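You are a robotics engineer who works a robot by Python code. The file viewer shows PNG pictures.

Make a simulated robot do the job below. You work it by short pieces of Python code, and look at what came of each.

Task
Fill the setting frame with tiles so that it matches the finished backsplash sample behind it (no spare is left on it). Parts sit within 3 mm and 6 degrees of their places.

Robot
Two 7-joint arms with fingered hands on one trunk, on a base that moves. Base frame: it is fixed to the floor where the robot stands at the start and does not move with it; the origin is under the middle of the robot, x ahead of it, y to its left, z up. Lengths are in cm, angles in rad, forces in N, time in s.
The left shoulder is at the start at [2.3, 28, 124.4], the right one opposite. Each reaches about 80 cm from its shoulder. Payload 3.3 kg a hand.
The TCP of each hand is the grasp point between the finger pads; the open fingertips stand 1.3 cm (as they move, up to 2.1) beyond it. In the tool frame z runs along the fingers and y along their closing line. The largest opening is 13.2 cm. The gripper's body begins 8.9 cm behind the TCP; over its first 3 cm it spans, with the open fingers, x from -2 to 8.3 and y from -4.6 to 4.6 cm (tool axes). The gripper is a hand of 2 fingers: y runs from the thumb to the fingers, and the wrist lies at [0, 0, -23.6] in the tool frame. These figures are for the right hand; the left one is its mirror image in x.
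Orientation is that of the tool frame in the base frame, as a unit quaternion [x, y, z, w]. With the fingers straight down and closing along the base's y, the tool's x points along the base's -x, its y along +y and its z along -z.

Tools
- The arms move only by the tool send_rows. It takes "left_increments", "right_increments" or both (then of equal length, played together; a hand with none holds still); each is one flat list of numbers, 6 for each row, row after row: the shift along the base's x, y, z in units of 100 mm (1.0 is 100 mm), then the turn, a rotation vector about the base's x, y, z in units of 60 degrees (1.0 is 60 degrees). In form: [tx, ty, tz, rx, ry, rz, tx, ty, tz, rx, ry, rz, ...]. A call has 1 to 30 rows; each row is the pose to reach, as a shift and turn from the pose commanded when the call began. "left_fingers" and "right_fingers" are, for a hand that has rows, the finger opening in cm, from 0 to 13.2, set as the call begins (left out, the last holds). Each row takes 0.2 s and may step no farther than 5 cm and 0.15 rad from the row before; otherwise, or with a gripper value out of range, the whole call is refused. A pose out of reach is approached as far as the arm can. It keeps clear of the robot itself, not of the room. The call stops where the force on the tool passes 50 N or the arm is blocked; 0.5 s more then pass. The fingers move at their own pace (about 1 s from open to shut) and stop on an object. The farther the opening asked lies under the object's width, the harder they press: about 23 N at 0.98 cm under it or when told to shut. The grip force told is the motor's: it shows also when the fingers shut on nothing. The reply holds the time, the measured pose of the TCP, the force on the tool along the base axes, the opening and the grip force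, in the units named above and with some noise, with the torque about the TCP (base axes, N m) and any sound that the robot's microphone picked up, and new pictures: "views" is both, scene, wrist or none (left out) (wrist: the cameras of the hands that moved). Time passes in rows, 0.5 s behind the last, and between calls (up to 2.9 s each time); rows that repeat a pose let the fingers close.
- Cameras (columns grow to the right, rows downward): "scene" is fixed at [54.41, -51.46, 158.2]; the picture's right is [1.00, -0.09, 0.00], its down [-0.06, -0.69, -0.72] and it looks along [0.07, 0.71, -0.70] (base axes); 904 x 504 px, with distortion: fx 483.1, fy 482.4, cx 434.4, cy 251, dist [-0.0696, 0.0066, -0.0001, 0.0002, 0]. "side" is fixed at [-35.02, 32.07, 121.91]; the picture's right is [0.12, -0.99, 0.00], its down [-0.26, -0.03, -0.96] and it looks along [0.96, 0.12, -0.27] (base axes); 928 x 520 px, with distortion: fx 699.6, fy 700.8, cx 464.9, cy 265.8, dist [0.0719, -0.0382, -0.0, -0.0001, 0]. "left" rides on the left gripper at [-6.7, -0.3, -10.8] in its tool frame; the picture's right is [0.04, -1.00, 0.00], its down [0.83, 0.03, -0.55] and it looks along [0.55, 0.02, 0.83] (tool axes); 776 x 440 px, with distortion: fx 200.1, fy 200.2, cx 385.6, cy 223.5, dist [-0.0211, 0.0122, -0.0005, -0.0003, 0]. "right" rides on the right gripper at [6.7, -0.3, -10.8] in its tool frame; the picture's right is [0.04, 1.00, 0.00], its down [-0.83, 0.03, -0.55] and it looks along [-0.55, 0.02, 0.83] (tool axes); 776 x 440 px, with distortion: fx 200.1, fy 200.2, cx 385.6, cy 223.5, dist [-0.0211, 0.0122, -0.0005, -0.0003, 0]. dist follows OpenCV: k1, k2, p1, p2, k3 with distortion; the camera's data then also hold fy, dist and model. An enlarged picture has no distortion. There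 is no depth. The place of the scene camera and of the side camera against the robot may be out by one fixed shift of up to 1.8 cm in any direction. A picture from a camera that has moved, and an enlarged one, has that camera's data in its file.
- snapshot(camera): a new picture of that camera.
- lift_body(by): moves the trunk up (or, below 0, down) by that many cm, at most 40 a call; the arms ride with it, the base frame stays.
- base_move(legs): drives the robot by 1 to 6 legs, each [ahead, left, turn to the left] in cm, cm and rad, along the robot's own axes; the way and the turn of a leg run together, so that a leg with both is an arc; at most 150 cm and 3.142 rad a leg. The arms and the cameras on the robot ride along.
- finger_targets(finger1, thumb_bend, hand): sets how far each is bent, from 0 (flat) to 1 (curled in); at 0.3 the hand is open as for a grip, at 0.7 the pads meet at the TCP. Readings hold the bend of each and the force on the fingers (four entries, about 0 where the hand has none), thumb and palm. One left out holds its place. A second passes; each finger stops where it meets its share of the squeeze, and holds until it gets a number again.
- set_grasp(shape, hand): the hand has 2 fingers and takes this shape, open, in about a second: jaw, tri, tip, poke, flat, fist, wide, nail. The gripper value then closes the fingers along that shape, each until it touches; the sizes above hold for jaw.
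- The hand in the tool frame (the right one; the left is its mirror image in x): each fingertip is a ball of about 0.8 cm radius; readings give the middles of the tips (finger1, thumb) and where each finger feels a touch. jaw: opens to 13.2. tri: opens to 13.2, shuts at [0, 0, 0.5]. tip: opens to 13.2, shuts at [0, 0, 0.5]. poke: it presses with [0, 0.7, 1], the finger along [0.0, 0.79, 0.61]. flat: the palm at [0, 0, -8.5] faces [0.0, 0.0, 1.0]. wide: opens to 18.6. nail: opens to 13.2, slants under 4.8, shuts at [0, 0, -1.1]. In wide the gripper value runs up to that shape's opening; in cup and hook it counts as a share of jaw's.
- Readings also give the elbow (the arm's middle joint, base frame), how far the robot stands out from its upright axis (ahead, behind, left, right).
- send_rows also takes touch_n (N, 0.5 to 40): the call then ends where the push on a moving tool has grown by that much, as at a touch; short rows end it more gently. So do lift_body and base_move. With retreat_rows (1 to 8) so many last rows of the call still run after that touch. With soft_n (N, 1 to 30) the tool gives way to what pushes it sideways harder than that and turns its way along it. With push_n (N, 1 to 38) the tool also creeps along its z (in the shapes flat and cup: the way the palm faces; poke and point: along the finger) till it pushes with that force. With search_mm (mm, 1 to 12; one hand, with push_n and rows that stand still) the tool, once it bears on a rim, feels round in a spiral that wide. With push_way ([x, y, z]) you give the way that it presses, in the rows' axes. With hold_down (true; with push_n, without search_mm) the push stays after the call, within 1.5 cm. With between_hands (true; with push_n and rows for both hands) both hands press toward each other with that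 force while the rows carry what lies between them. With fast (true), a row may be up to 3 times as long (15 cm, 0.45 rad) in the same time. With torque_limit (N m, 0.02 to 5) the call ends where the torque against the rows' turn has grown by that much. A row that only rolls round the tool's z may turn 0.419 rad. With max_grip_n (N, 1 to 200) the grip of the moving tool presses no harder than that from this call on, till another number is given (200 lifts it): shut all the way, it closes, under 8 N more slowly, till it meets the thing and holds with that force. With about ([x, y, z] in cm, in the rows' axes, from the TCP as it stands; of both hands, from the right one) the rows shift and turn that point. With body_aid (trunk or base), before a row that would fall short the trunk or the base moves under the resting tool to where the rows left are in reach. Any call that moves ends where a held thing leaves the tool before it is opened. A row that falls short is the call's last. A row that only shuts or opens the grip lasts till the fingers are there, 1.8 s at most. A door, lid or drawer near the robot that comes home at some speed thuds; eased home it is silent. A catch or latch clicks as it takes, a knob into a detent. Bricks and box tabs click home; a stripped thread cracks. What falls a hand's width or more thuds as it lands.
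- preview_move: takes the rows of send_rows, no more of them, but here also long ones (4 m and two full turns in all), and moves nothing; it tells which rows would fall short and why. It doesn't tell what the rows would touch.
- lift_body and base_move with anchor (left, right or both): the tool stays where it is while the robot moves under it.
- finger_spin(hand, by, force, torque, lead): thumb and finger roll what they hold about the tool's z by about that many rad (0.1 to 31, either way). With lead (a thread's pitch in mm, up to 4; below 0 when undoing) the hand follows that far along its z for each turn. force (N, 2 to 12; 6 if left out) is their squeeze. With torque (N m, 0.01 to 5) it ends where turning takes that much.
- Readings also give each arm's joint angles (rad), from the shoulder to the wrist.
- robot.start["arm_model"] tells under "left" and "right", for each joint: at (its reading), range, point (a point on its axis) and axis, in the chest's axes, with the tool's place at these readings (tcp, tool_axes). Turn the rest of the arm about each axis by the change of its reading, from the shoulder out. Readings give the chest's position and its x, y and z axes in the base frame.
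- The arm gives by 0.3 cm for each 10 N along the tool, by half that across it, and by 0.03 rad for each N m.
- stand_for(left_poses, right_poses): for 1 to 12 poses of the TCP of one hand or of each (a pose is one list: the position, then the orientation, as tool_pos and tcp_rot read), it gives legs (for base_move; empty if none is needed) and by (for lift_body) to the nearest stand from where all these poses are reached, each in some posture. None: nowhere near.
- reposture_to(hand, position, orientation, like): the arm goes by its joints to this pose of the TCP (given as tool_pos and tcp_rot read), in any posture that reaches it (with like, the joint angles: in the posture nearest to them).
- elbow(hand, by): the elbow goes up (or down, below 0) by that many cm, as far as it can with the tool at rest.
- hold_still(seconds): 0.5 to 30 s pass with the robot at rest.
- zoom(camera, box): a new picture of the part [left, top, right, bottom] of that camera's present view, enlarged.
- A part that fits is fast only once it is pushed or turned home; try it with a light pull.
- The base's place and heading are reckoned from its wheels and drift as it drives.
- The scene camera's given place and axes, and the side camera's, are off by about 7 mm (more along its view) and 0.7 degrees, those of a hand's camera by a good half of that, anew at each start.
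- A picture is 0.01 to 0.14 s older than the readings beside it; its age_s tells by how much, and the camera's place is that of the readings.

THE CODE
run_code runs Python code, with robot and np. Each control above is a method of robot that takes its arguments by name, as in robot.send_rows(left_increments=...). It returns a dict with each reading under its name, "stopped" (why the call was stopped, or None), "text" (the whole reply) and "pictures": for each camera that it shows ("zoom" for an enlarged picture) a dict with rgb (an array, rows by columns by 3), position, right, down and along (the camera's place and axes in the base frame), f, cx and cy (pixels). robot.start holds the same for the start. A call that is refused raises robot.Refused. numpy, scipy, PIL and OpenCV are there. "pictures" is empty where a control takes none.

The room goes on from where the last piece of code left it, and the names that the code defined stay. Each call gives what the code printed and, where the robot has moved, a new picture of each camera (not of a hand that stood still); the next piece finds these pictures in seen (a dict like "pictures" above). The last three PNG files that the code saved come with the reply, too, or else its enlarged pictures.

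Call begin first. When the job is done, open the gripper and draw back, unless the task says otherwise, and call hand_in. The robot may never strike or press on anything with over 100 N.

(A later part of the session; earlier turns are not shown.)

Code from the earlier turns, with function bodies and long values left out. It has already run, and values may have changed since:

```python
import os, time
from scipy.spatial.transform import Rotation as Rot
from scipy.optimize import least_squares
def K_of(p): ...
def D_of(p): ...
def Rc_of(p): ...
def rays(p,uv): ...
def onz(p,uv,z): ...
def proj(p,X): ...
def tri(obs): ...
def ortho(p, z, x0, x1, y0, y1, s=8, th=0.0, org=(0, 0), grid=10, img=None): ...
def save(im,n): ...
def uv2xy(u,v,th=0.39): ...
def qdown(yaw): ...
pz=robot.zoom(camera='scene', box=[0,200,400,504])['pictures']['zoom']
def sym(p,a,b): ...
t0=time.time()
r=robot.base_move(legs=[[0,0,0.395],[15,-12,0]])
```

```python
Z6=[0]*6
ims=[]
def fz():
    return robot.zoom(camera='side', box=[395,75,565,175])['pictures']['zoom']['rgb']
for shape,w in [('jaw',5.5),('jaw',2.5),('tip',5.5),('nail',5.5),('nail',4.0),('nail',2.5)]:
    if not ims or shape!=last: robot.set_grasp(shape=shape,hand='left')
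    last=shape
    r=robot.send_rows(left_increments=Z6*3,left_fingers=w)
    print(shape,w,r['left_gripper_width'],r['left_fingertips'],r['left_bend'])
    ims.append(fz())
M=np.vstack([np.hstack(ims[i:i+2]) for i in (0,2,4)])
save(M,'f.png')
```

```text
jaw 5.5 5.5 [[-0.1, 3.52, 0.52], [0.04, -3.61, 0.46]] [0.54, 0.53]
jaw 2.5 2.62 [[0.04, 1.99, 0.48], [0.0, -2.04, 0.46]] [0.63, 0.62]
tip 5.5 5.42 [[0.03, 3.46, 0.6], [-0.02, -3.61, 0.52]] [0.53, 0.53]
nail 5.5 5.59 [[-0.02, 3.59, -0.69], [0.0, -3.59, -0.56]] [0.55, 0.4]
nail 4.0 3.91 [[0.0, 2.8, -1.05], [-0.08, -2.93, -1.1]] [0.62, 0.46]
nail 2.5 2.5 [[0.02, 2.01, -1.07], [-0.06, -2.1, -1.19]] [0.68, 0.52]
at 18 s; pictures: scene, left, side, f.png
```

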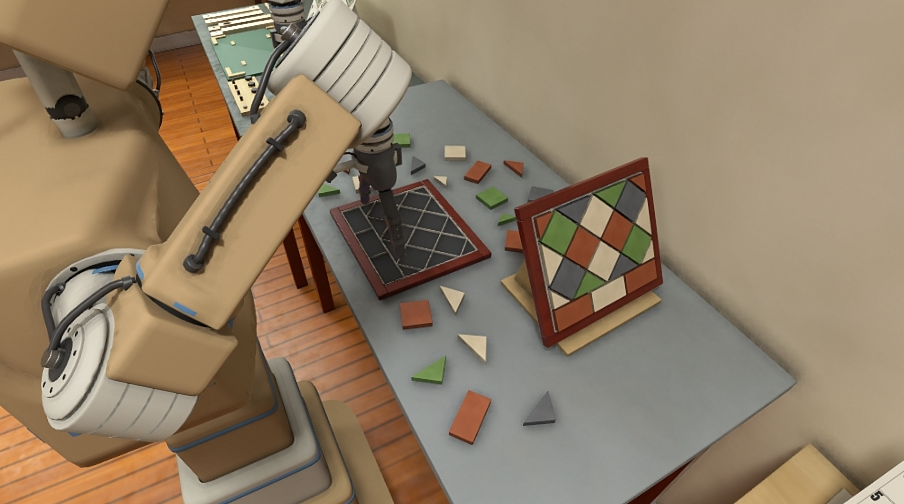

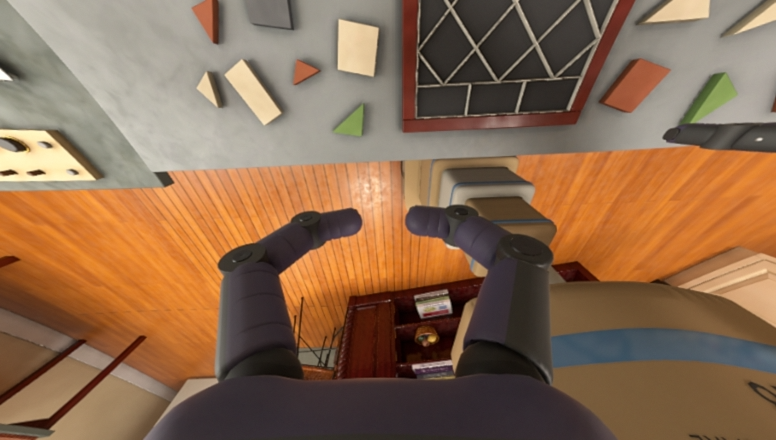

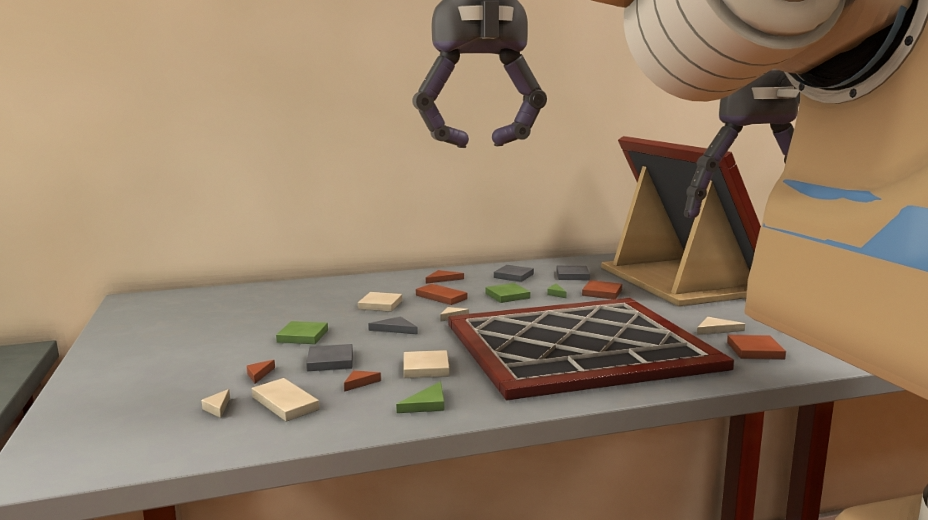

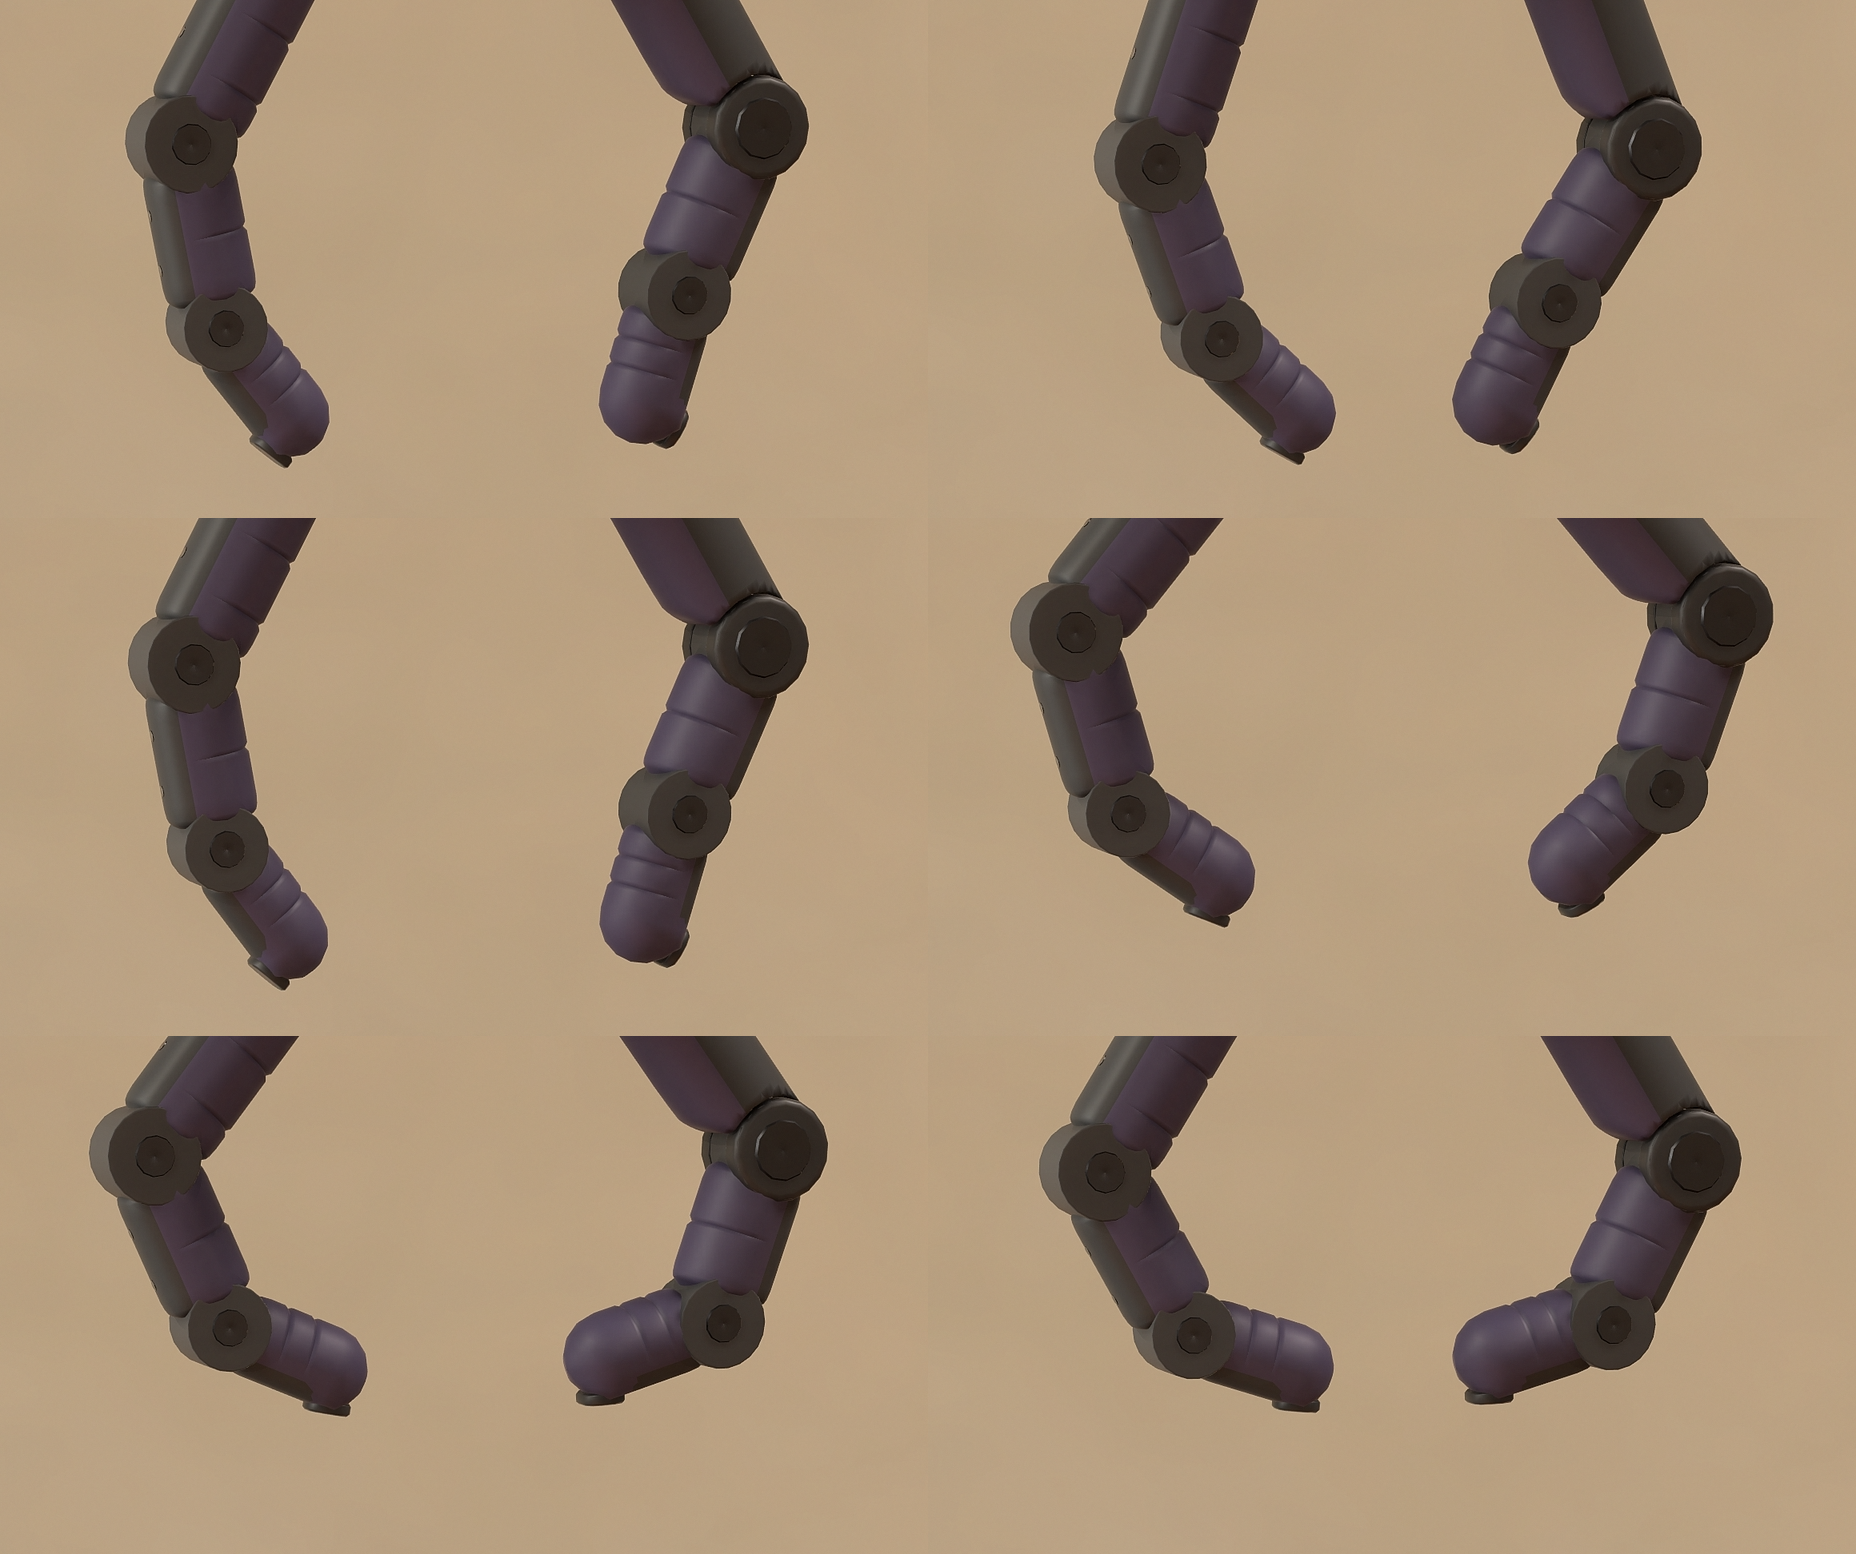

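```python
lib1=r'''
ST={}
def upd(r):
    for k,v in r.items():
        if k not in('pictures','text'): ST[k]=v
    return r
def pose(h='left'):
    return np.array(ST[h+'_tool_pos'],float), Rot.from_quat(ST[h+'_tcp_rot'])
TH=0.39
def Rdown(yaw,tilt=None):
    R=Rot.from_euler('z',TH+yaw)*Rot.from_quat([0,1,0,0])
    return R if tilt is None else R*Rot.from_rotvec(tilt)
def yaw_of(R):
    y=R.apply([0,1,0]); return wrap(np.arctan2(-y[0],y[1])-TH)
def wrap(a): return (a+np.pi)%(2*np.pi)-np.pi
def W(u,v,z): return np.r_[uv2xy(u,v,TH),z]
def UV(p): return np.r_[uv2xy(p[0],p[1],-TH),p[2:]]
def rows_to(dp,rv,step=3.5,astep=0.12,nmin=1):
    n=max(nmin,int(np.ceil(max(np.linalg.norm(dp)/step,np.linalg.norm(rv)/astep))))
    if n>=3:
        w=np.r_[0.5,np.ones(n-1),0.5]
    else: w=np.ones(n)
    s=np.cumsum(w)/w.sum()
    return [np.r_[dp*k/10,rv*k/(np.pi/3)] for k in s]
def flat(rows): return [float(x) for r in rows for x in r]
def rel(dp,rv=(0,0,0),h='left',step=3.5,astep=0.12,hold=0,fingers=None,**kw):
    rows=rows_to(np.array(dp,float),np.array(rv,float),step,astep)
    rows+= [rows[-1]]*hold
    a={h+'_increments':flat(rows)}
    if fingers is not None: a[h+'_fingers']=float(fingers)
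    r=upd(robot.send_rows(**a,**kw))
    if r['stopped'] and 'touch_n' not in kw: print('STOPPED',r['stopped'])
    return r
def prev(p,R,h='left'):
    p0,R0=pose(h)
    return robot.preview_move(**{h+'_increments':flat([np.r_[(p-p0)/10,(R*R0.inv()).as_rotvec()/(np.pi/3)]])})['text'].split('\n')[0]
def goto(p,R,h='left',**kw):
    p0,R0=pose(h)
    r=rel(np.array(p)-p0,(R*R0.inv()).as_rotvec(),h,**kw)
    p1,R1=pose(h)
    e=np.linalg.norm(p1-p); ea=(R*R1.inv()).magnitude()
    if (e>0.5 or ea>0.04) and 'touch_n' not in kw: print('goto err',round(e,2),round(ea,3),r['text'][:300])
    return r
def fingers(w,h='left',n=1,**kw):
    return upd(robot.send_rows(**{h+'_increments':[0.0]*6*n,h+'_fingers':float(w)},**kw))
def info(h='left'):
    p,R=pose(h)
    print(h,'uvz',UV(p),'yaw %.3f'%yaw_of(R),'zaxis',R.apply([0,0,1]),'q',ST[h+'_joint angles'],'w',ST[h+'_gripper_width'],'F',ST[h+'_force'],'gf',ST[h+'_finger_force'])
AM=robot.start['arm_model']
def fk(q,h='left'):
    m=AM[h]; R=np.eye(3); t=np.zeros(3); pts=[]
    for i in range(7):
        a=np.array(m['axis'][i]);a=a/np.linalg.norm(a);p=np.array(m['point'][i])
        pts.append(R@p+t)
        Ri=Rot.from_rotvec(a*(q[i]-m['at'][i])).as_matrix()
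        t=t+R@(p-Ri@p); R=R@Ri
    return R@np.array(m['tcp'])+t, R@np.array(m['tool_axes']).T, pts
def chest(): return np.array(ST['chest position']),np.array(ST['chest axes']).T
'''
open('lib1.py','w').write(lib1); exec(lib1)
upd(robot.set_grasp(shape='jaw',hand='left'))
info('left');info('right')
cp,cR=chest(); p,R,pts=fk(ST['left_joint angles']); print(cp+cR@p,pose()[0])
for (u,v,z) in [(52,18,88),(52,-7,88),(62,6,88),(62,6,100)]:
    for yaw in (0,1.57,3.1):
        print(u,v,z,yaw,prev(W(u,v,z),Rdown(yaw)))
```

```text
left uvz [ 47.54   22.463 113.06 ] yaw 0.007 zaxis [-0.002 -0.002 -1.   ] q [-0.377, 2.459, 0.679, 2.04, -1.208, 0.735, -2.049] w 12.46 F [0.6, 0.2, 0.3] gf 0.0
right uvz [ 49.612 -10.846 105.33 ] yaw 0.004 zaxis [-0.001 -0.004 -1.   ] q [2.213, -0.225, -1.93, 1.466, -1.119, 0.658, 1.731] w 13.16 F [-0.1, 1.0, -0.6] gf 0.0
[ 35.081  38.421 113.24 ] [ 35.43  38.85 113.06]
52 18 88 0 left hand would fall short: row 1 (row 1: joint 1, 2 at its end (1 is at the shoulder); short by 1.3 cm and 0.0 rad; another posture of the arm reaches the last pose; with body_aid the robot looks for a place from which the rows are in reach)
52 18 88 1.57 left hand would fall short: row 1 (row 1: joint 1, 2 at its end (1 is at the shoulder); short by 1.4 cm and 0.07 rad; another posture of the arm reaches the last pose; with body_aid the robot looks for a place from which the rows are in reach)
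52 18 88 3.1 left hand would fall short: row 1 (row 1: joint 1, 2 at its end (1 is at the shoulder); short by 1.3 cm and 0.14 rad; another posture of the arm reaches the last pose; with body_aid the robot looks for a place from which the rows are in reach)
52 -7 88 0 left hand would fall short: row 1 (row 1: joint 1, 2, 5 at its end (1 is at the shoulder); short by 23.9 cm and 0.0 rad; the last pose is in reach with the trunk moved by -45.0 cm; with body_aid the robot looks for a place from which the rows are in reach)
52 -7 88 1.57 left hand would fall short: row 1 (row 1: joint 1, 2, 5 at its end (1 is at the shoulder); short by 23.8 cm and 0.942 rad; the last pose is in reach with the trunk moved by -35.0 cm; with body_aid the robot looks for a place from which the rows are in reach)
52 -7 88 3.1 left hand would fall short: row 1 (row 1: joint 1, 2, 5 at its end (1 is at the shoulder); short by 23.7 cm and 1.868 rad; the last pose is in reach with the trunk moved by -45.0 cm; with body_aid the robot looks for a place from which the rows are in reach)
62 6 88 0 left hand would fall short: row 1 (row 1: joint 1, 2 at its end (1 is at the shoulder); short by 16.8 cm and 0.0 rad; another posture of the arm reaches the last pose; with body_aid the robot looks for a place from which the rows are in reach)
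62 6 88 1.57 left hand would fall short: row 1 (row 1: joint 1, 2 at its end (1 is at the shoulder); short by 17.1 cm and 0.803 rad; another posture of the arm reaches the last pose; with body_aid the robot looks for a place from which the rows are in reach)
62 6 88 3.1 left hand would fall short: row 1 (row 1: joint 1, 2 at its end (1 is at the shoulder); short by 17.0 cm and 1.571 rad; another posture of the arm reaches the last pose; with body_aid the robot looks for a place from which the rows are in reach)
62 6 100 0 left hand would fall short: row 1 (row 1: joint 2, 5 at its end (1 is at the shoulder); short by 13.9 cm and 0.0 rad; another posture of the arm reaches the last pose; with body_aid the robot looks for a place from which the rows are in reach)
62 6 100 1.57 left hand would fall short: row 1 (row 1: joint 2, 5 at its end (1 is at the shoulder); short by 14.0 cm and 0.855 rad; another posture of the arm reaches the last pose; with body_aid the robot looks for a place from which the rows are in reach)
62 6 100 3.1 left hand would fall short: row 1 (row 1: joint 2, 5 at its end (1 is at the shoulder); short by 13.9 cm and 1.676 rad; another posture of the arm reaches the last pose; with body_aid the robot looks for a place from which the rows are in reach)
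at 19 s; pictures: scene, left, side
```

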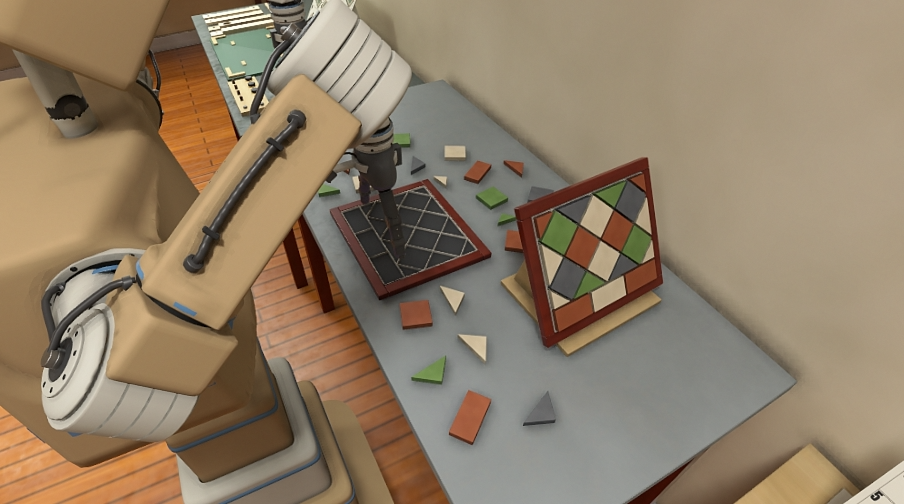

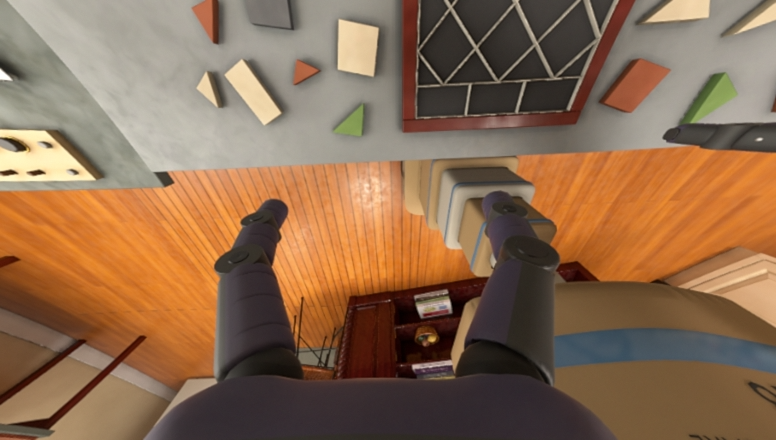

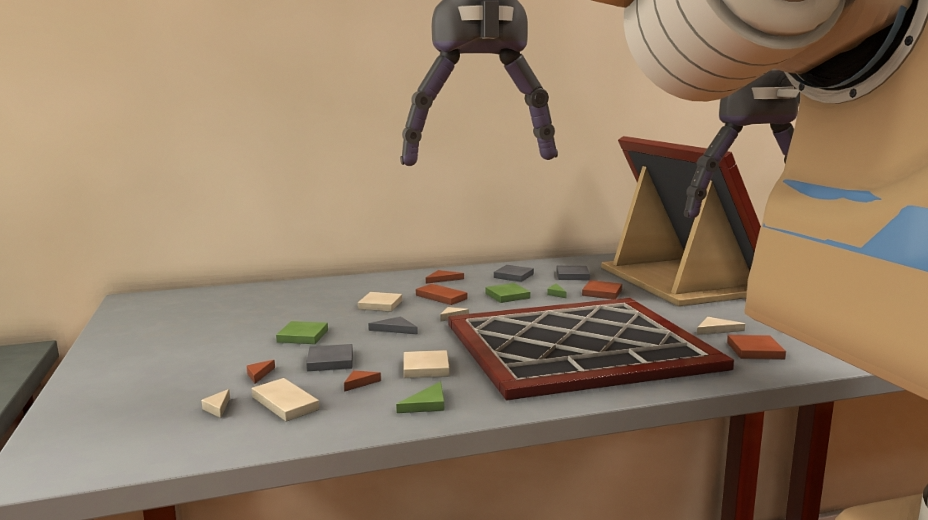

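```python
lib2=r'''
def ik(p,R,q0,h='left',wm=0.0):
    rg=np.array(AM[h]['range']); mid=rg.mean(1); half=(rg[:,1]-rg[:,0])/2
    def f(q):
        P,M,_=fk(q,h)
        e=Rot.from_matrix(M@R.T).as_rotvec()
        return np.r_[P-p,e*30,wm*((q-mid)/half)[:6]**3]
    s=least_squares(f,np.clip(q0,rg[:,0]+1e-3,rg[:,1]-1e-3),bounds=(rg[:,0],rg[:,1]),max_nfev=60)
    q=s.x
    return q,np.linalg.norm(s.fun[:6]),np.minimum(q-rg[:,0],rg[:,1]-q)
'''
open('lib2.py','w').write(lib2); exec(lib2)
rng=np.random.default_rng(0)
Rd=(Rot.from_euler('z',1.57)*Rot.from_quat([0,1,0,0])).as_matrix()
t0=time.time()
for p in [(36,22,-35),(36,22,-25),(48,10,-30),(25,10,-30),(40,55,-30),(56,28,-25)]:
    sols=[]
    for k in range(14):
        rg=np.array(AM['left']['range']);q0=rng.uniform(rg[:,0],rg[:,1])
        q,e,m=ik(np.array(p,float),Rd,q0,wm=0.3)
        if e<0.3 and not any(np.abs(q-s).max()<0.2 for s in sols):
            sols.append(q);print(p,q,'margin %.2f'%m[:6].min(),'elbow',fk(q)[2][3].round(0))
print(time.time()-t0)
```

```text
(36, 22, -35) [ 1.774  0.459 -2.093  1.851 -1.108  0.064 -0.214] margin 0.36 elbow [29. 39.  4.]
(36, 22, -25) [ 2.094  0.461 -2.121  1.946 -1.123  0.329 -0.142] margin 0.34 elbow [26. 39. 13.]
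(48, 10, -30) [ 1.794 -0.171 -2.267  0.867 -1.112  0.634 -0.463] margin 0.23 elbow [30. 21.  5.]
(48, 10, -30) [ 1.626 -0.401  2.121  0.299  1.466  0.518  1.661] margin 0.00 elbow [29. 19.  0.]
(48, 10, -30) [ 1.552 -0.279  2.429  0.074  1.466  0.857  1.722] margin 0.00 elbow [30. 22. -2.]
(48, 10, -30) [ 1.48  -0.23  -0.467  0.041 -1.466 -1.121 -1.417] margin 0.00 elbow [30. 20.  0.]
(25, 10, -30) [ 1.958  0.072 -1.976  2.192 -1.046  0.111  0.497] margin 0.32 elbow [29. 27. 10.]
(40, 55, -30) [1.875 0.296 2.155 1.16  1.046 0.529 0.059] margin 0.41 elbow [28. 39.  7.]
(40, 55, -30) [-1.012  2.362  0.229  1.247 -0.764  0.638 -1.103] margin 0.14 elbow [21. 48.  9.]
(40, 55, -30) [ 1.877  0.935 -2.242  1.049 -1.292  0.366 -1.467] margin 0.17 elbow [20. 50.  4.]
(56, 28, -25) [ 1.321 -0.044 -0.18   0.447  0.706 -1.828  2.538] margin 0.18 elbow [30. 26. -4.]
10.76511287689209
at 19 s; pictures: none, as the robot has not moved
```

```python
qA=np.array([1.8,0.45,-2.1,1.85,-1.1,0.1,-0.2])
for z in (-37,-27,-19):
    print('z',z)
    for x in (57,54,50,45,38,31,24):
        s='';q=qA.copy()
        for y in (70,62,54,46,38,30,22,14,6,-2):
            q,e,m=ik(np.array([x,y,z],float),Rd,qA,wm=0.2)
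            s+=' %5.2f/%4.1f'%(m[:6].min(),q[6]) if e<0.2 else '     --    '
        print(x,s)
```

```text
z -37
57      --         --         --         --         --         --         --         --         --         --    
54      --         --         --         --         --         --         --         --         --         --    
50      --         --         --      0.00/-1.2  0.31/-1.2  0.31/-1.0  0.32/-0.8  0.19/-0.6     --         --    
45      --         --      0.18/-1.5  0.29/-1.3  0.31/-1.0  0.33/-0.7  0.34/-0.6  0.34/-0.5  0.16/-0.4     --    
38      --      0.31/-1.8  0.26/-1.4  0.27/-1.1  0.30/-0.8  0.33/-0.5  0.36/-0.3  0.37/-0.2  0.33/-0.1  0.02/-0.2
31   0.08/-1.8  0.22/-1.7  0.20/-1.3  0.22/-1.0  0.26/-0.7  0.31/-0.3  0.36/-0.1  0.39/ 0.1  0.36/ 0.2  0.10/ 0.1
24   0.20/-2.1  0.17/-1.7  0.16/-1.3  0.15/-1.0  0.21/-0.5  0.14/-0.1  0.17/ 0.2  0.30/ 0.4  0.31/ 0.5  0.07/ 0.4
z -27
57      --         --         --         --         --         --         --         --         --         --    
54      --         --         --         --         --         --         --         --         --         --    
50      --         --         --      0.00/-1.4  0.21/-1.1  0.27/-0.9  0.29/-0.7  0.21/-0.6     --         --    
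45      --         --      0.06/-1.5  0.21/-1.2  0.25/-0.9  0.29/-0.7  0.33/-0.5  0.35/-0.3  0.19/-0.3     --    
38      --      0.13/-1.8  0.12/-1.4  0.16/-1.0  0.22/-0.7  0.29/-0.4  0.35/-0.2  0.38/-0.1  0.34/ 0.0  0.05/-0.0
31      --      0.00/-1.7  0.00/-1.3  0.06/-0.9  0.17/-0.6  0.27/-0.2  0.33/ 0.0  0.40/ 0.2  0.39/ 0.3  0.13/ 0.3
24   0.49/-1.6     --         --         --      0.08/-0.4  0.00/-0.0  0.01/ 0.3  0.15/ 0.5  0.36/ 0.6  0.11/ 0.6
z -19
57      --         --         --         --         --         --         --         --         --         --    
54      --         --         --         --         --         --         --         --         --         --    
50      --         --         --         --      0.00/-1.1  0.11/-0.9  0.14/-0.7  0.06/-0.5     --         --    
45      --         --         --      0.06/-1.2  0.17/-0.9  0.25/-0.7  0.31/-0.5  0.33/-0.4  0.16/-0.3     --    
38      --         --      0.02/-1.4  0.11/-1.1  0.18/-0.7  0.26/-0.5  0.33/-0.2  0.37/-0.1  0.34/ 0.0  0.05/ 0.0
31      --         --         --      0.00/-0.9  0.11/-0.6  0.23/-0.2  0.33/ 0.0  0.39/ 0.2  0.42/ 0.3  0.15/ 0.3
24      --         --         --         --      0.00/-0.4  0.00/-0.0  0.02/ 0.3  0.16/ 0.5  0.39/ 0.6  0.18/ 0.6
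at 19 s; pictures: none, as the robot has not moved
```

```python
for q in ([0,0.2,0,0.4,0,0,0],[-0.4,0.25,0,0.9,0,0,0],[-0.5,0.25,0,1.0,0,0.5,0],[-0.5,0.25,0,1.0,0,-0.5,0]):
    P,M,pts=fk(np.array(q,float),'right');print(q,P,M[:,2],M[:,0],pts[3],pts[5])
def RB(x,y,z):
    bx,by,bh=ST['robot x, y, heading']
    return np.array([bx+x*np.cos(bh)-y*np.sin(bh),by+x*np.sin(bh)+y*np.cos(bh),z])
for p in [(30,-30,105),(22,-45,105),(14,-52,100)]:
    print(p,prev(RB(*p),pose('right')[1],'right'))
```

```text
[0, 0.2, 0, 0.4, 0, 0, 0] [ 21.747 -43.351 -75.147] [ 0.392 -0.181 -0.902] [ 0.001  0.98  -0.197] [  4.528 -33.978 -28.504] [ 12.473 -39.071 -53.833]
[-0.4, 0.25, 0, 0.9, 0, 0, 0] [ 15.601 -43.633 -71.763] [ 0.49  -0.152 -0.858] [-0.096  0.969 -0.226] [ -6.688 -35.399 -27.095] [  4.026 -40.04  -51.473]
[-0.5, 0.25, 0, 1.0, 0, 0.5, 0] [ 21.337 -39.928 -63.25 ] [ 0.844 -0.017 -0.536] [-0.118  0.969 -0.216] [ -9.354 -35.401 -26.132] [  1.383 -39.542 -50.59 ]
[-0.5, 0.25, 0, 1.0, 0, -0.5, 0] [  1.767 -44.625 -73.668] [ 0.016 -0.215 -0.976] [-0.118  0.969 -0.216] [ -9.354 -35.401 -26.132] [  1.383 -39.542 -50.59 ]
(30, -30, 105) every row is in reach
(22, -45, 105) right hand would fall short: row 1 (row 1: joint 3, 5 at its end (1 is at the shoulder); short by 5.0 cm and 0.0 rad; another posture of the arm reaches the last pose; with body_aid the robot looks for a place from which the rows are in reach)
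(14, -52, 100) right hand would fall short: row 1 (row 1: joint 3, 4 at its end (1 is at the shoulder); short by 29.9 cm and 0.0 rad; another posture of the arm reaches the last pose; with body_aid the robot looks for a place from which the rows are in reach)
at 19 s; pictures: scene, side
```

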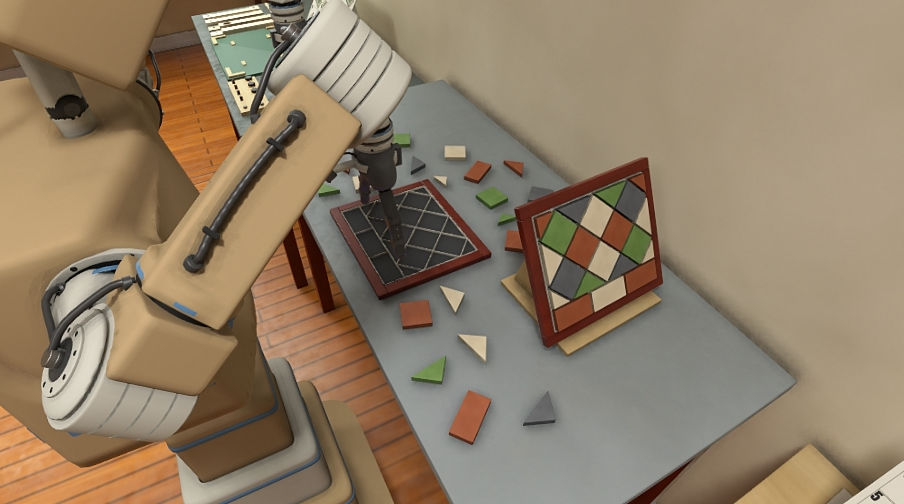

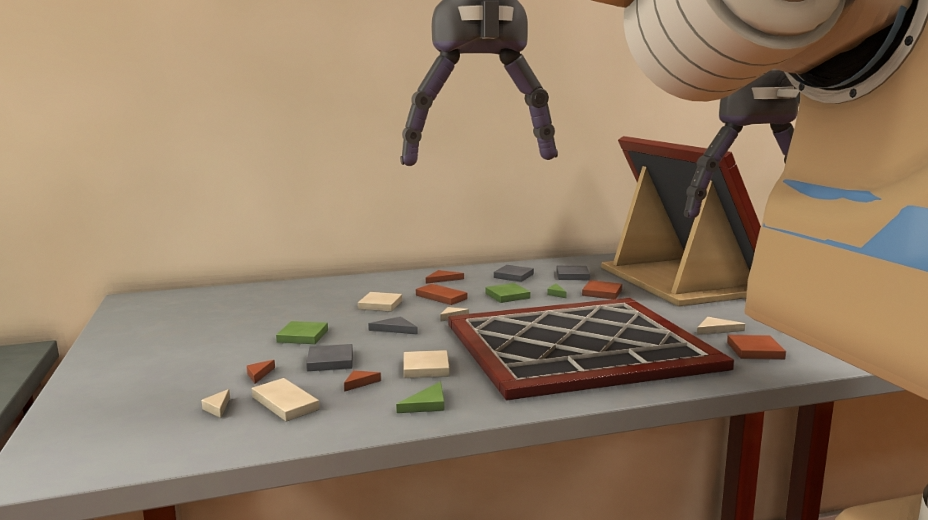

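```python
r=upd(robot.base_move(legs=[[-15,0,0]])); print(r['stopped'],r['robot x, y, heading'])
Rr=pose('right')[1]
print(prev(RB(28,-30,100),Rr,'right'))
goto(RB(28,-30,100),Rr,'right',fingers=3); info('right')
print(prev(RB(22,-36,75),Rr,'right'))
```

```text
None [4.38, -11.08, 0.398]
every row is in reach
right uvz [ 27.884 -41.822 100.05 ] yaw 0.004 zaxis [-0.001 -0.004 -1.   ] q [2.276, 0.834, -2.162, 2.41, -1.208, 0.26, 1.487] w 3.18 F [-0.1, 0.8, 0.1] gf 0.0
every row is in reach
at 24 s; pictures: scene, right, left, side
```

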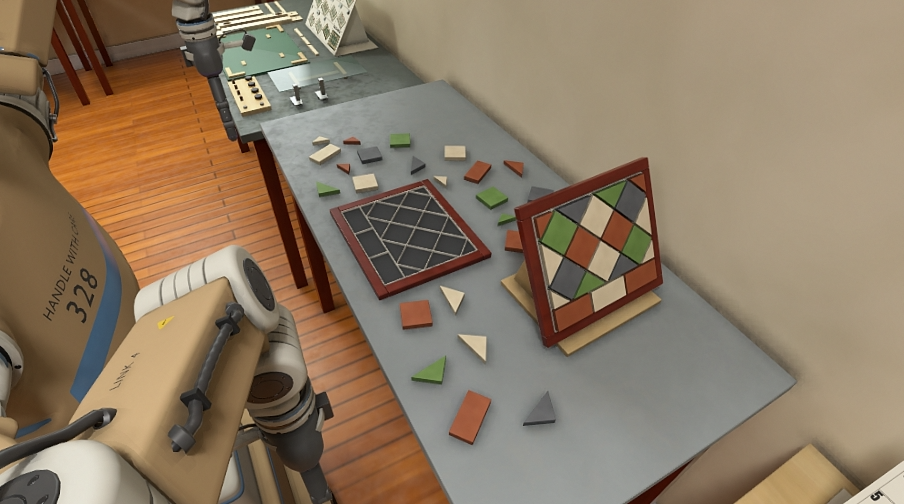

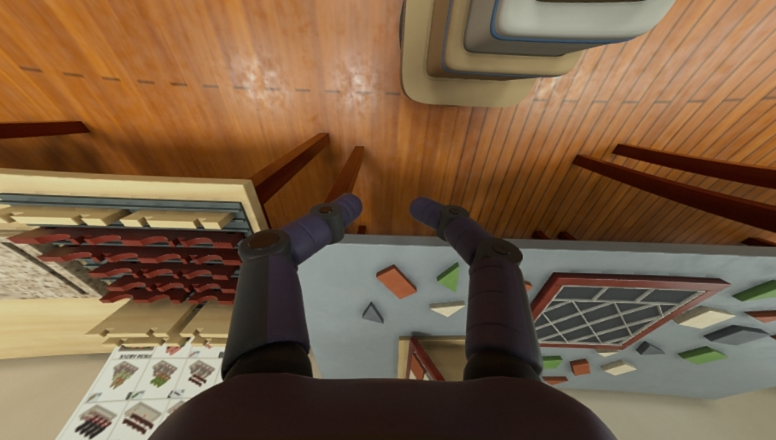

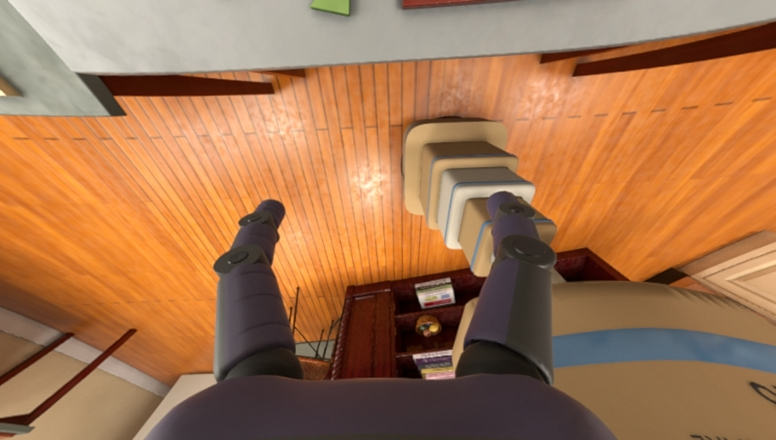

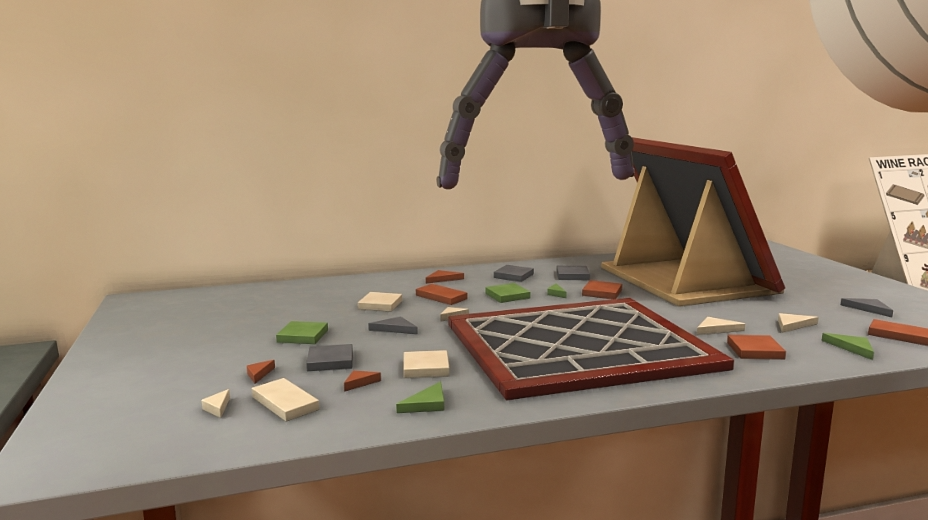

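```python
goto(RB(22,-36,75),Rr,'right'); info('right')
cp,cR=chest()
qr=np.array([-0.5,0.25,0,1.0,0,-0.5,0]);P,M,_=fk(qr,'right')
try:
    r=upd(robot.reposture_to(hand='right',position=list(cp+cR@P),orientation=list(Rot.from_matrix(cR@M).as_quat()),like=list(qr)));print(r['stopped']);info('right')
except Exception as e: print(e)
Rl=Rdown(1.57)
q,e,m=ik(np.array([34,26,-14.]),cR.T@Rl.as_matrix(),qA,wm=0.3);print(q,e,m)
try:
    r=upd(robot.reposture_to(hand='left',position=list(cp+cR@np.array([34,26,-14.])),orientation=list(Rl.as_quat()),like=list(q)));print(r['stopped']);info('left')
except Exception as e: print(e)
print(ST['stands out'],ST['chest position'])
```

```text
right uvz [ 22.258 -47.618  75.08 ] yaw 0.004 zaxis [ 0.  0. -1.] q [1.302, 1.033, -2.176, 2.058, -0.833, -0.499, 0.876] w 3.18 F [-0.6, -0.8, 0.0] gf 0.1
None
right uvz [  1.307 -56.554  50.7  ] yaw -1.447 zaxis [ 0.083 -0.198 -0.977] q [-0.503, 0.267, -0.021, 1.004, -0.009, -0.499, 0.031] w 3.18 F [0.0, 0.1, 0.4] gf 0.1
[ 2.463  0.573 -2.165  2.016 -1.206  0.618 -0.238] 0.0024601310769278295 [0.504 0.974 0.4   0.497 0.26  1.389 2.764]
it found no way there; nothing moved
[41.7, 29.8, 52.3, 46.2] [4.91, -10.79, 124.34]
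at 31 s; pictures: scene, right, side
```

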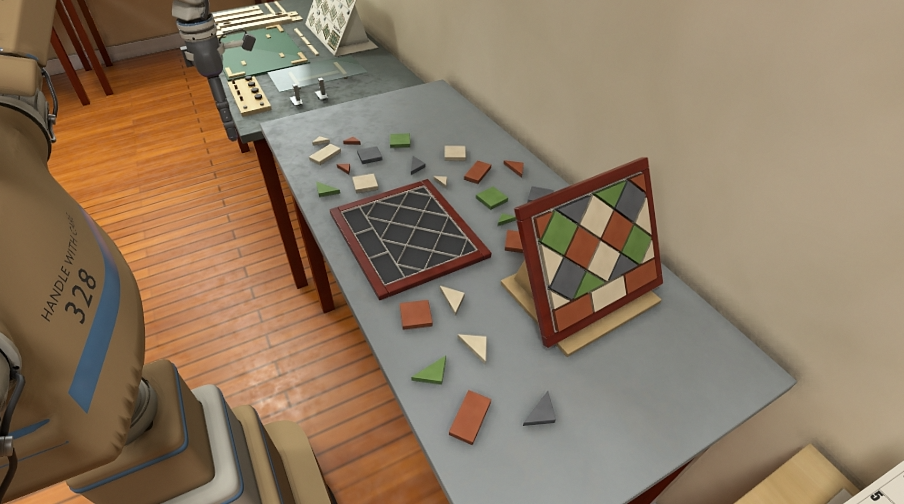

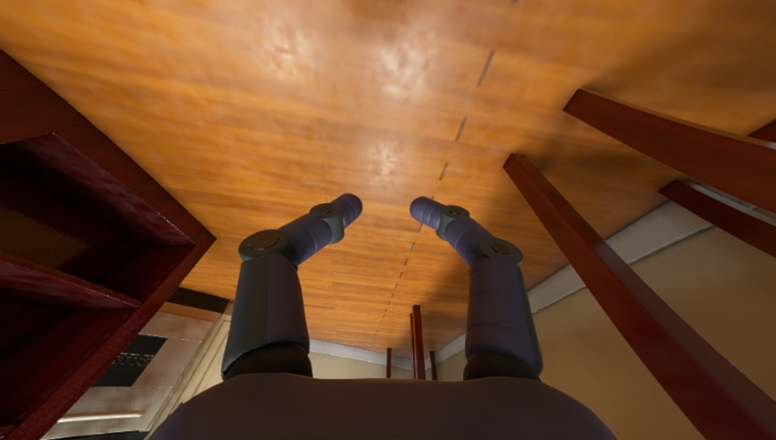

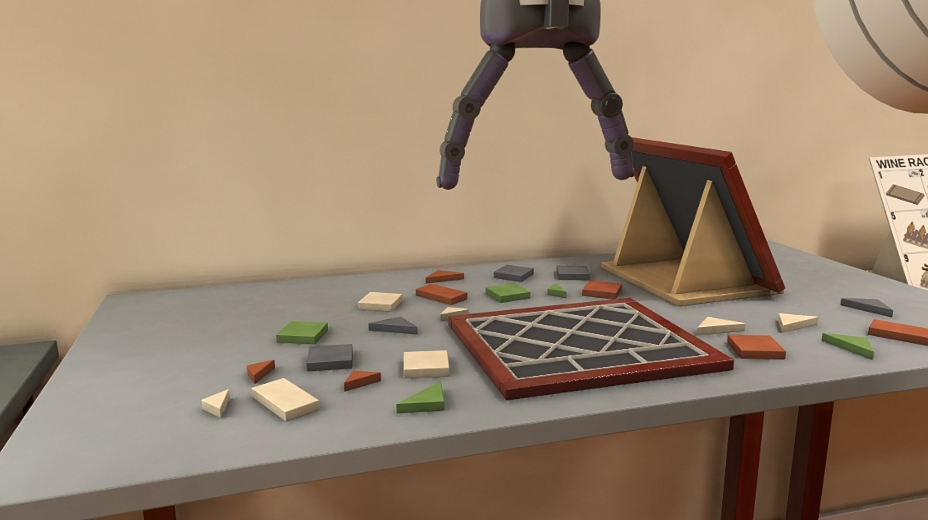

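```python
q0=np.array(ST['left_joint angles']);q1=q.copy()
way=[q0,np.array([-0.3,1.9,0.3,1.8,-0.9,0.6,-1.7]),np.array([0.6,1.55,-0.7,1.7,-0.8,0.6,-1.2]),np.array([1.6,1.3,-1.7,1.8,-0.9,0.6,-0.8]),q1]
for a,b in zip(way[:-1],way[1:]):
    for s in (0,.5):
        P,M,pts=fk(a+(b-a)*s);print((a+(b-a)*s).round(2),'tcp',P.round(0),'elb',pts[3].round(0),'wr',pts[5].round(0))
```

```text
[-0.38  2.46  0.68  2.03 -1.21  0.74 -2.06] tcp [ 32.  34. -10.] elb [12. 45. 21.] wr [31. 34. 13.]
[-0.34  2.18  0.49  1.92 -1.05  0.67 -1.88] tcp [ 36.  37. -13.] elb [10. 51. 16.] wr [32. 44. 10.]
[-0.3  1.9  0.3  1.8 -0.9  0.6 -1.7] tcp [ 39.  41. -17.] elb [ 7. 55.  9.] wr [31. 52.  3.]
[ 0.15  1.72 -0.2   1.75 -0.85  0.6  -1.45] tcp [ 38.  44. -19.] elb [ 4. 57.  4.] wr [28. 57. -2.]
[ 0.6   1.55 -0.7   1.7  -0.8   0.6  -1.2 ] tcp [ 39.  41. -23.] elb [ 5. 57. -1.] wr [29. 56. -8.]
[ 1.1   1.42 -1.2   1.75 -0.85  0.6  -1.  ] tcp [ 38.  34. -24.] elb [ 8. 56. -2.] wr [32. 51. -9.]
[ 1.6  1.3 -1.7  1.8 -0.9  0.6 -0.8] tcp [ 37.  29. -24.] elb [12. 55.  0.] wr [34. 46. -8.]
[ 2.03  0.94 -1.93  1.91 -1.05  0.61 -0.52] tcp [ 35.  22. -19.] elb [19. 50.  8.] wr [37. 34.  1.]
at 31 s; pictures: none, as the robot has not moved
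```

```python
def repost(q,h='left'):
    cp,cR=chest();P,M,_=fk(np.array(q,float),h)
    r=upd(robot.reposture_to(hand=h,position=list(cp+cR@P),orientation=list(Rot.from_matrix(cR@M).as_quat()),like=[float(x) for x in q]));print(r['stopped']);info(h)
for qq in way[1:]:
    try: repost(qq)
    except Exception as e: print(e);break
```

```text
None
left uvz [ 38.693  29.137 107.03 ] yaw 0.891 zaxis [ 0.458 -0.316 -0.831] q [-0.295, 1.887, 0.333, 1.815, -0.937, 0.592, -1.698] w 13.2 F [-0.5, -0.4, -0.8] gf 0.0
None
left uvz [ 39.003  29.075 100.72 ] yaw 1.780 zaxis [ 0.636 -0.439 -0.635] q [0.326, 1.576, -0.452, 1.733, -0.757, 0.597, -1.175] w 13.2 F [-0.2, 0.1, -0.1] gf 0.0
None
left uvz [36.85  17.894 99.85 ] yaw 1.687 zaxis [ 0.372 -0.623 -0.688] q [1.555, 1.309, -1.618, 1.812, -0.941, 0.597, -0.803] w 13.2 F [0.4, -1.0, -0.6] gf 0.0
None
left uvz [ 33.951  14.523 109.79 ] yaw 1.568 zaxis [-0.003 -0.001 -1.   ] q [2.426, 0.599, -2.086, 2.026, -1.278, 0.607, -0.239] w 13.2 F [0.4, 0.3, -0.8] gf 0.0
at 40 s; pictures: scene, left, side
```

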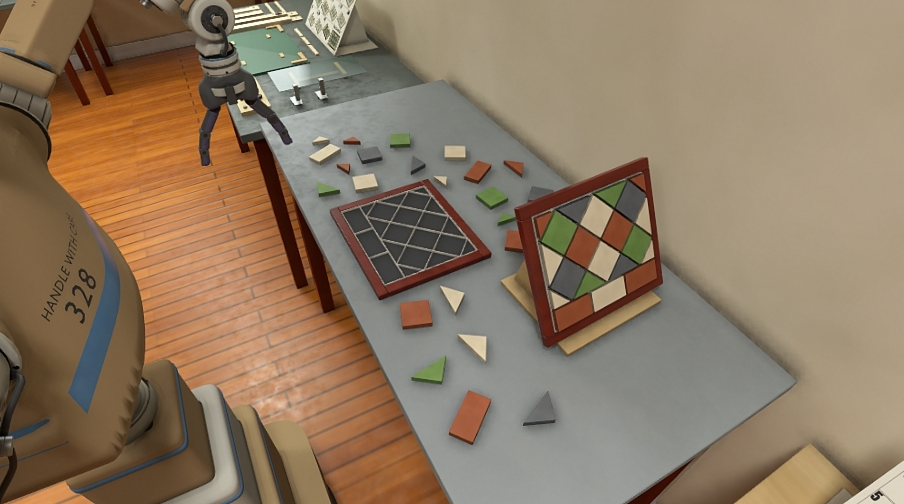

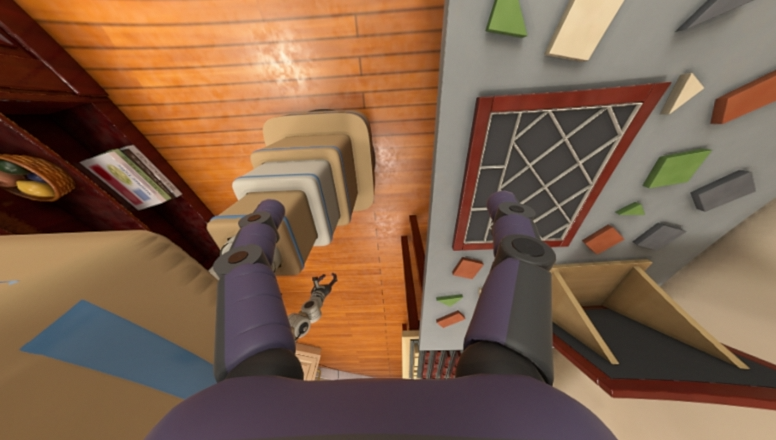

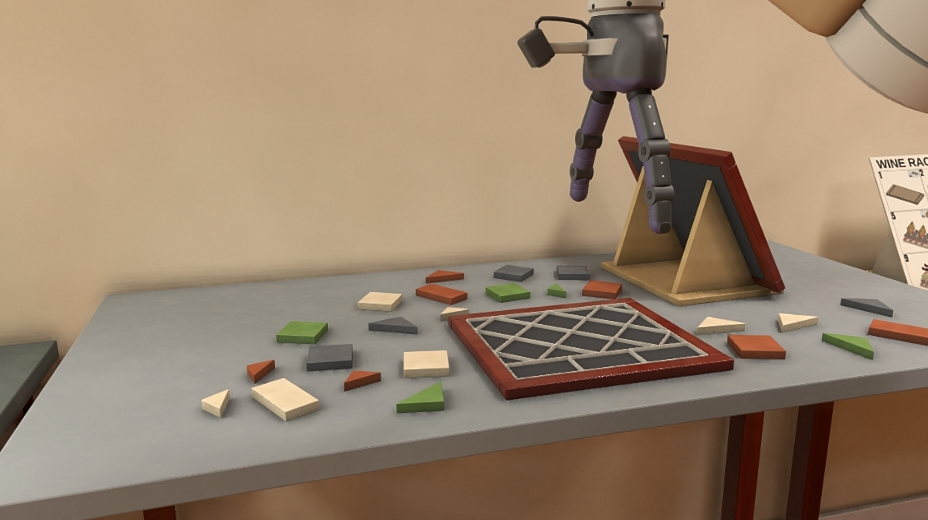

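```python
p=seen['left']
E=[UV(x) for x in onz(p,[(446,10),(434,170),(422,330)],85.5)];print(E)
lib3=r'''
def base_uv():
    bx,by,bh=ST['robot x, y, heading']; return np.r_[UV(np.array([bx,by])),bh-TH]
def drive(u,v,hd=0.0):
    b=base_uv(); d=uv2xy(u-b[0],v-b[1],-b[2]); legs=[]
    if np.linalg.norm(d)>0.3: legs.append([float(d[0]),float(d[1]),0.0])
    if abs(hd-b[2])>0.015: legs.append([0.0,0.0,float(hd-b[2])])
    if legs:
        r=upd(robot.base_move(legs=legs))
        if r['stopped']: print('BASE STOPPED',r['stopped'])
    return base_uv()
'''
open('lib3.py','w').write(lib3); exec(lib3)
if min(e[0] for e in E)>42.5:
    print(drive(23,-16,0)); info()
```

```text
[array([41.931, 29.222, 85.5  ]), array([42.288,  9.151, 85.5  ]), array([ 43.372, -43.909,  85.5  ])]
at 40 s; pictures: none, as the robot has not moved
```

```python
print(drive(22,-16,0)); info()
```

```text
[ 21.58  -16.125  -0.001]
left uvz [ 55.602  10.067 109.74 ] yaw 1.565 zaxis [ 0.001 -0.003 -1.   ] q [2.428, 0.604, -2.082, 2.039, -1.276, 0.602, -0.229] w 13.2 F [-0.2, -0.2, 0.5] gf 0.1
at 42 s; pictures: scene, right, left, side
```

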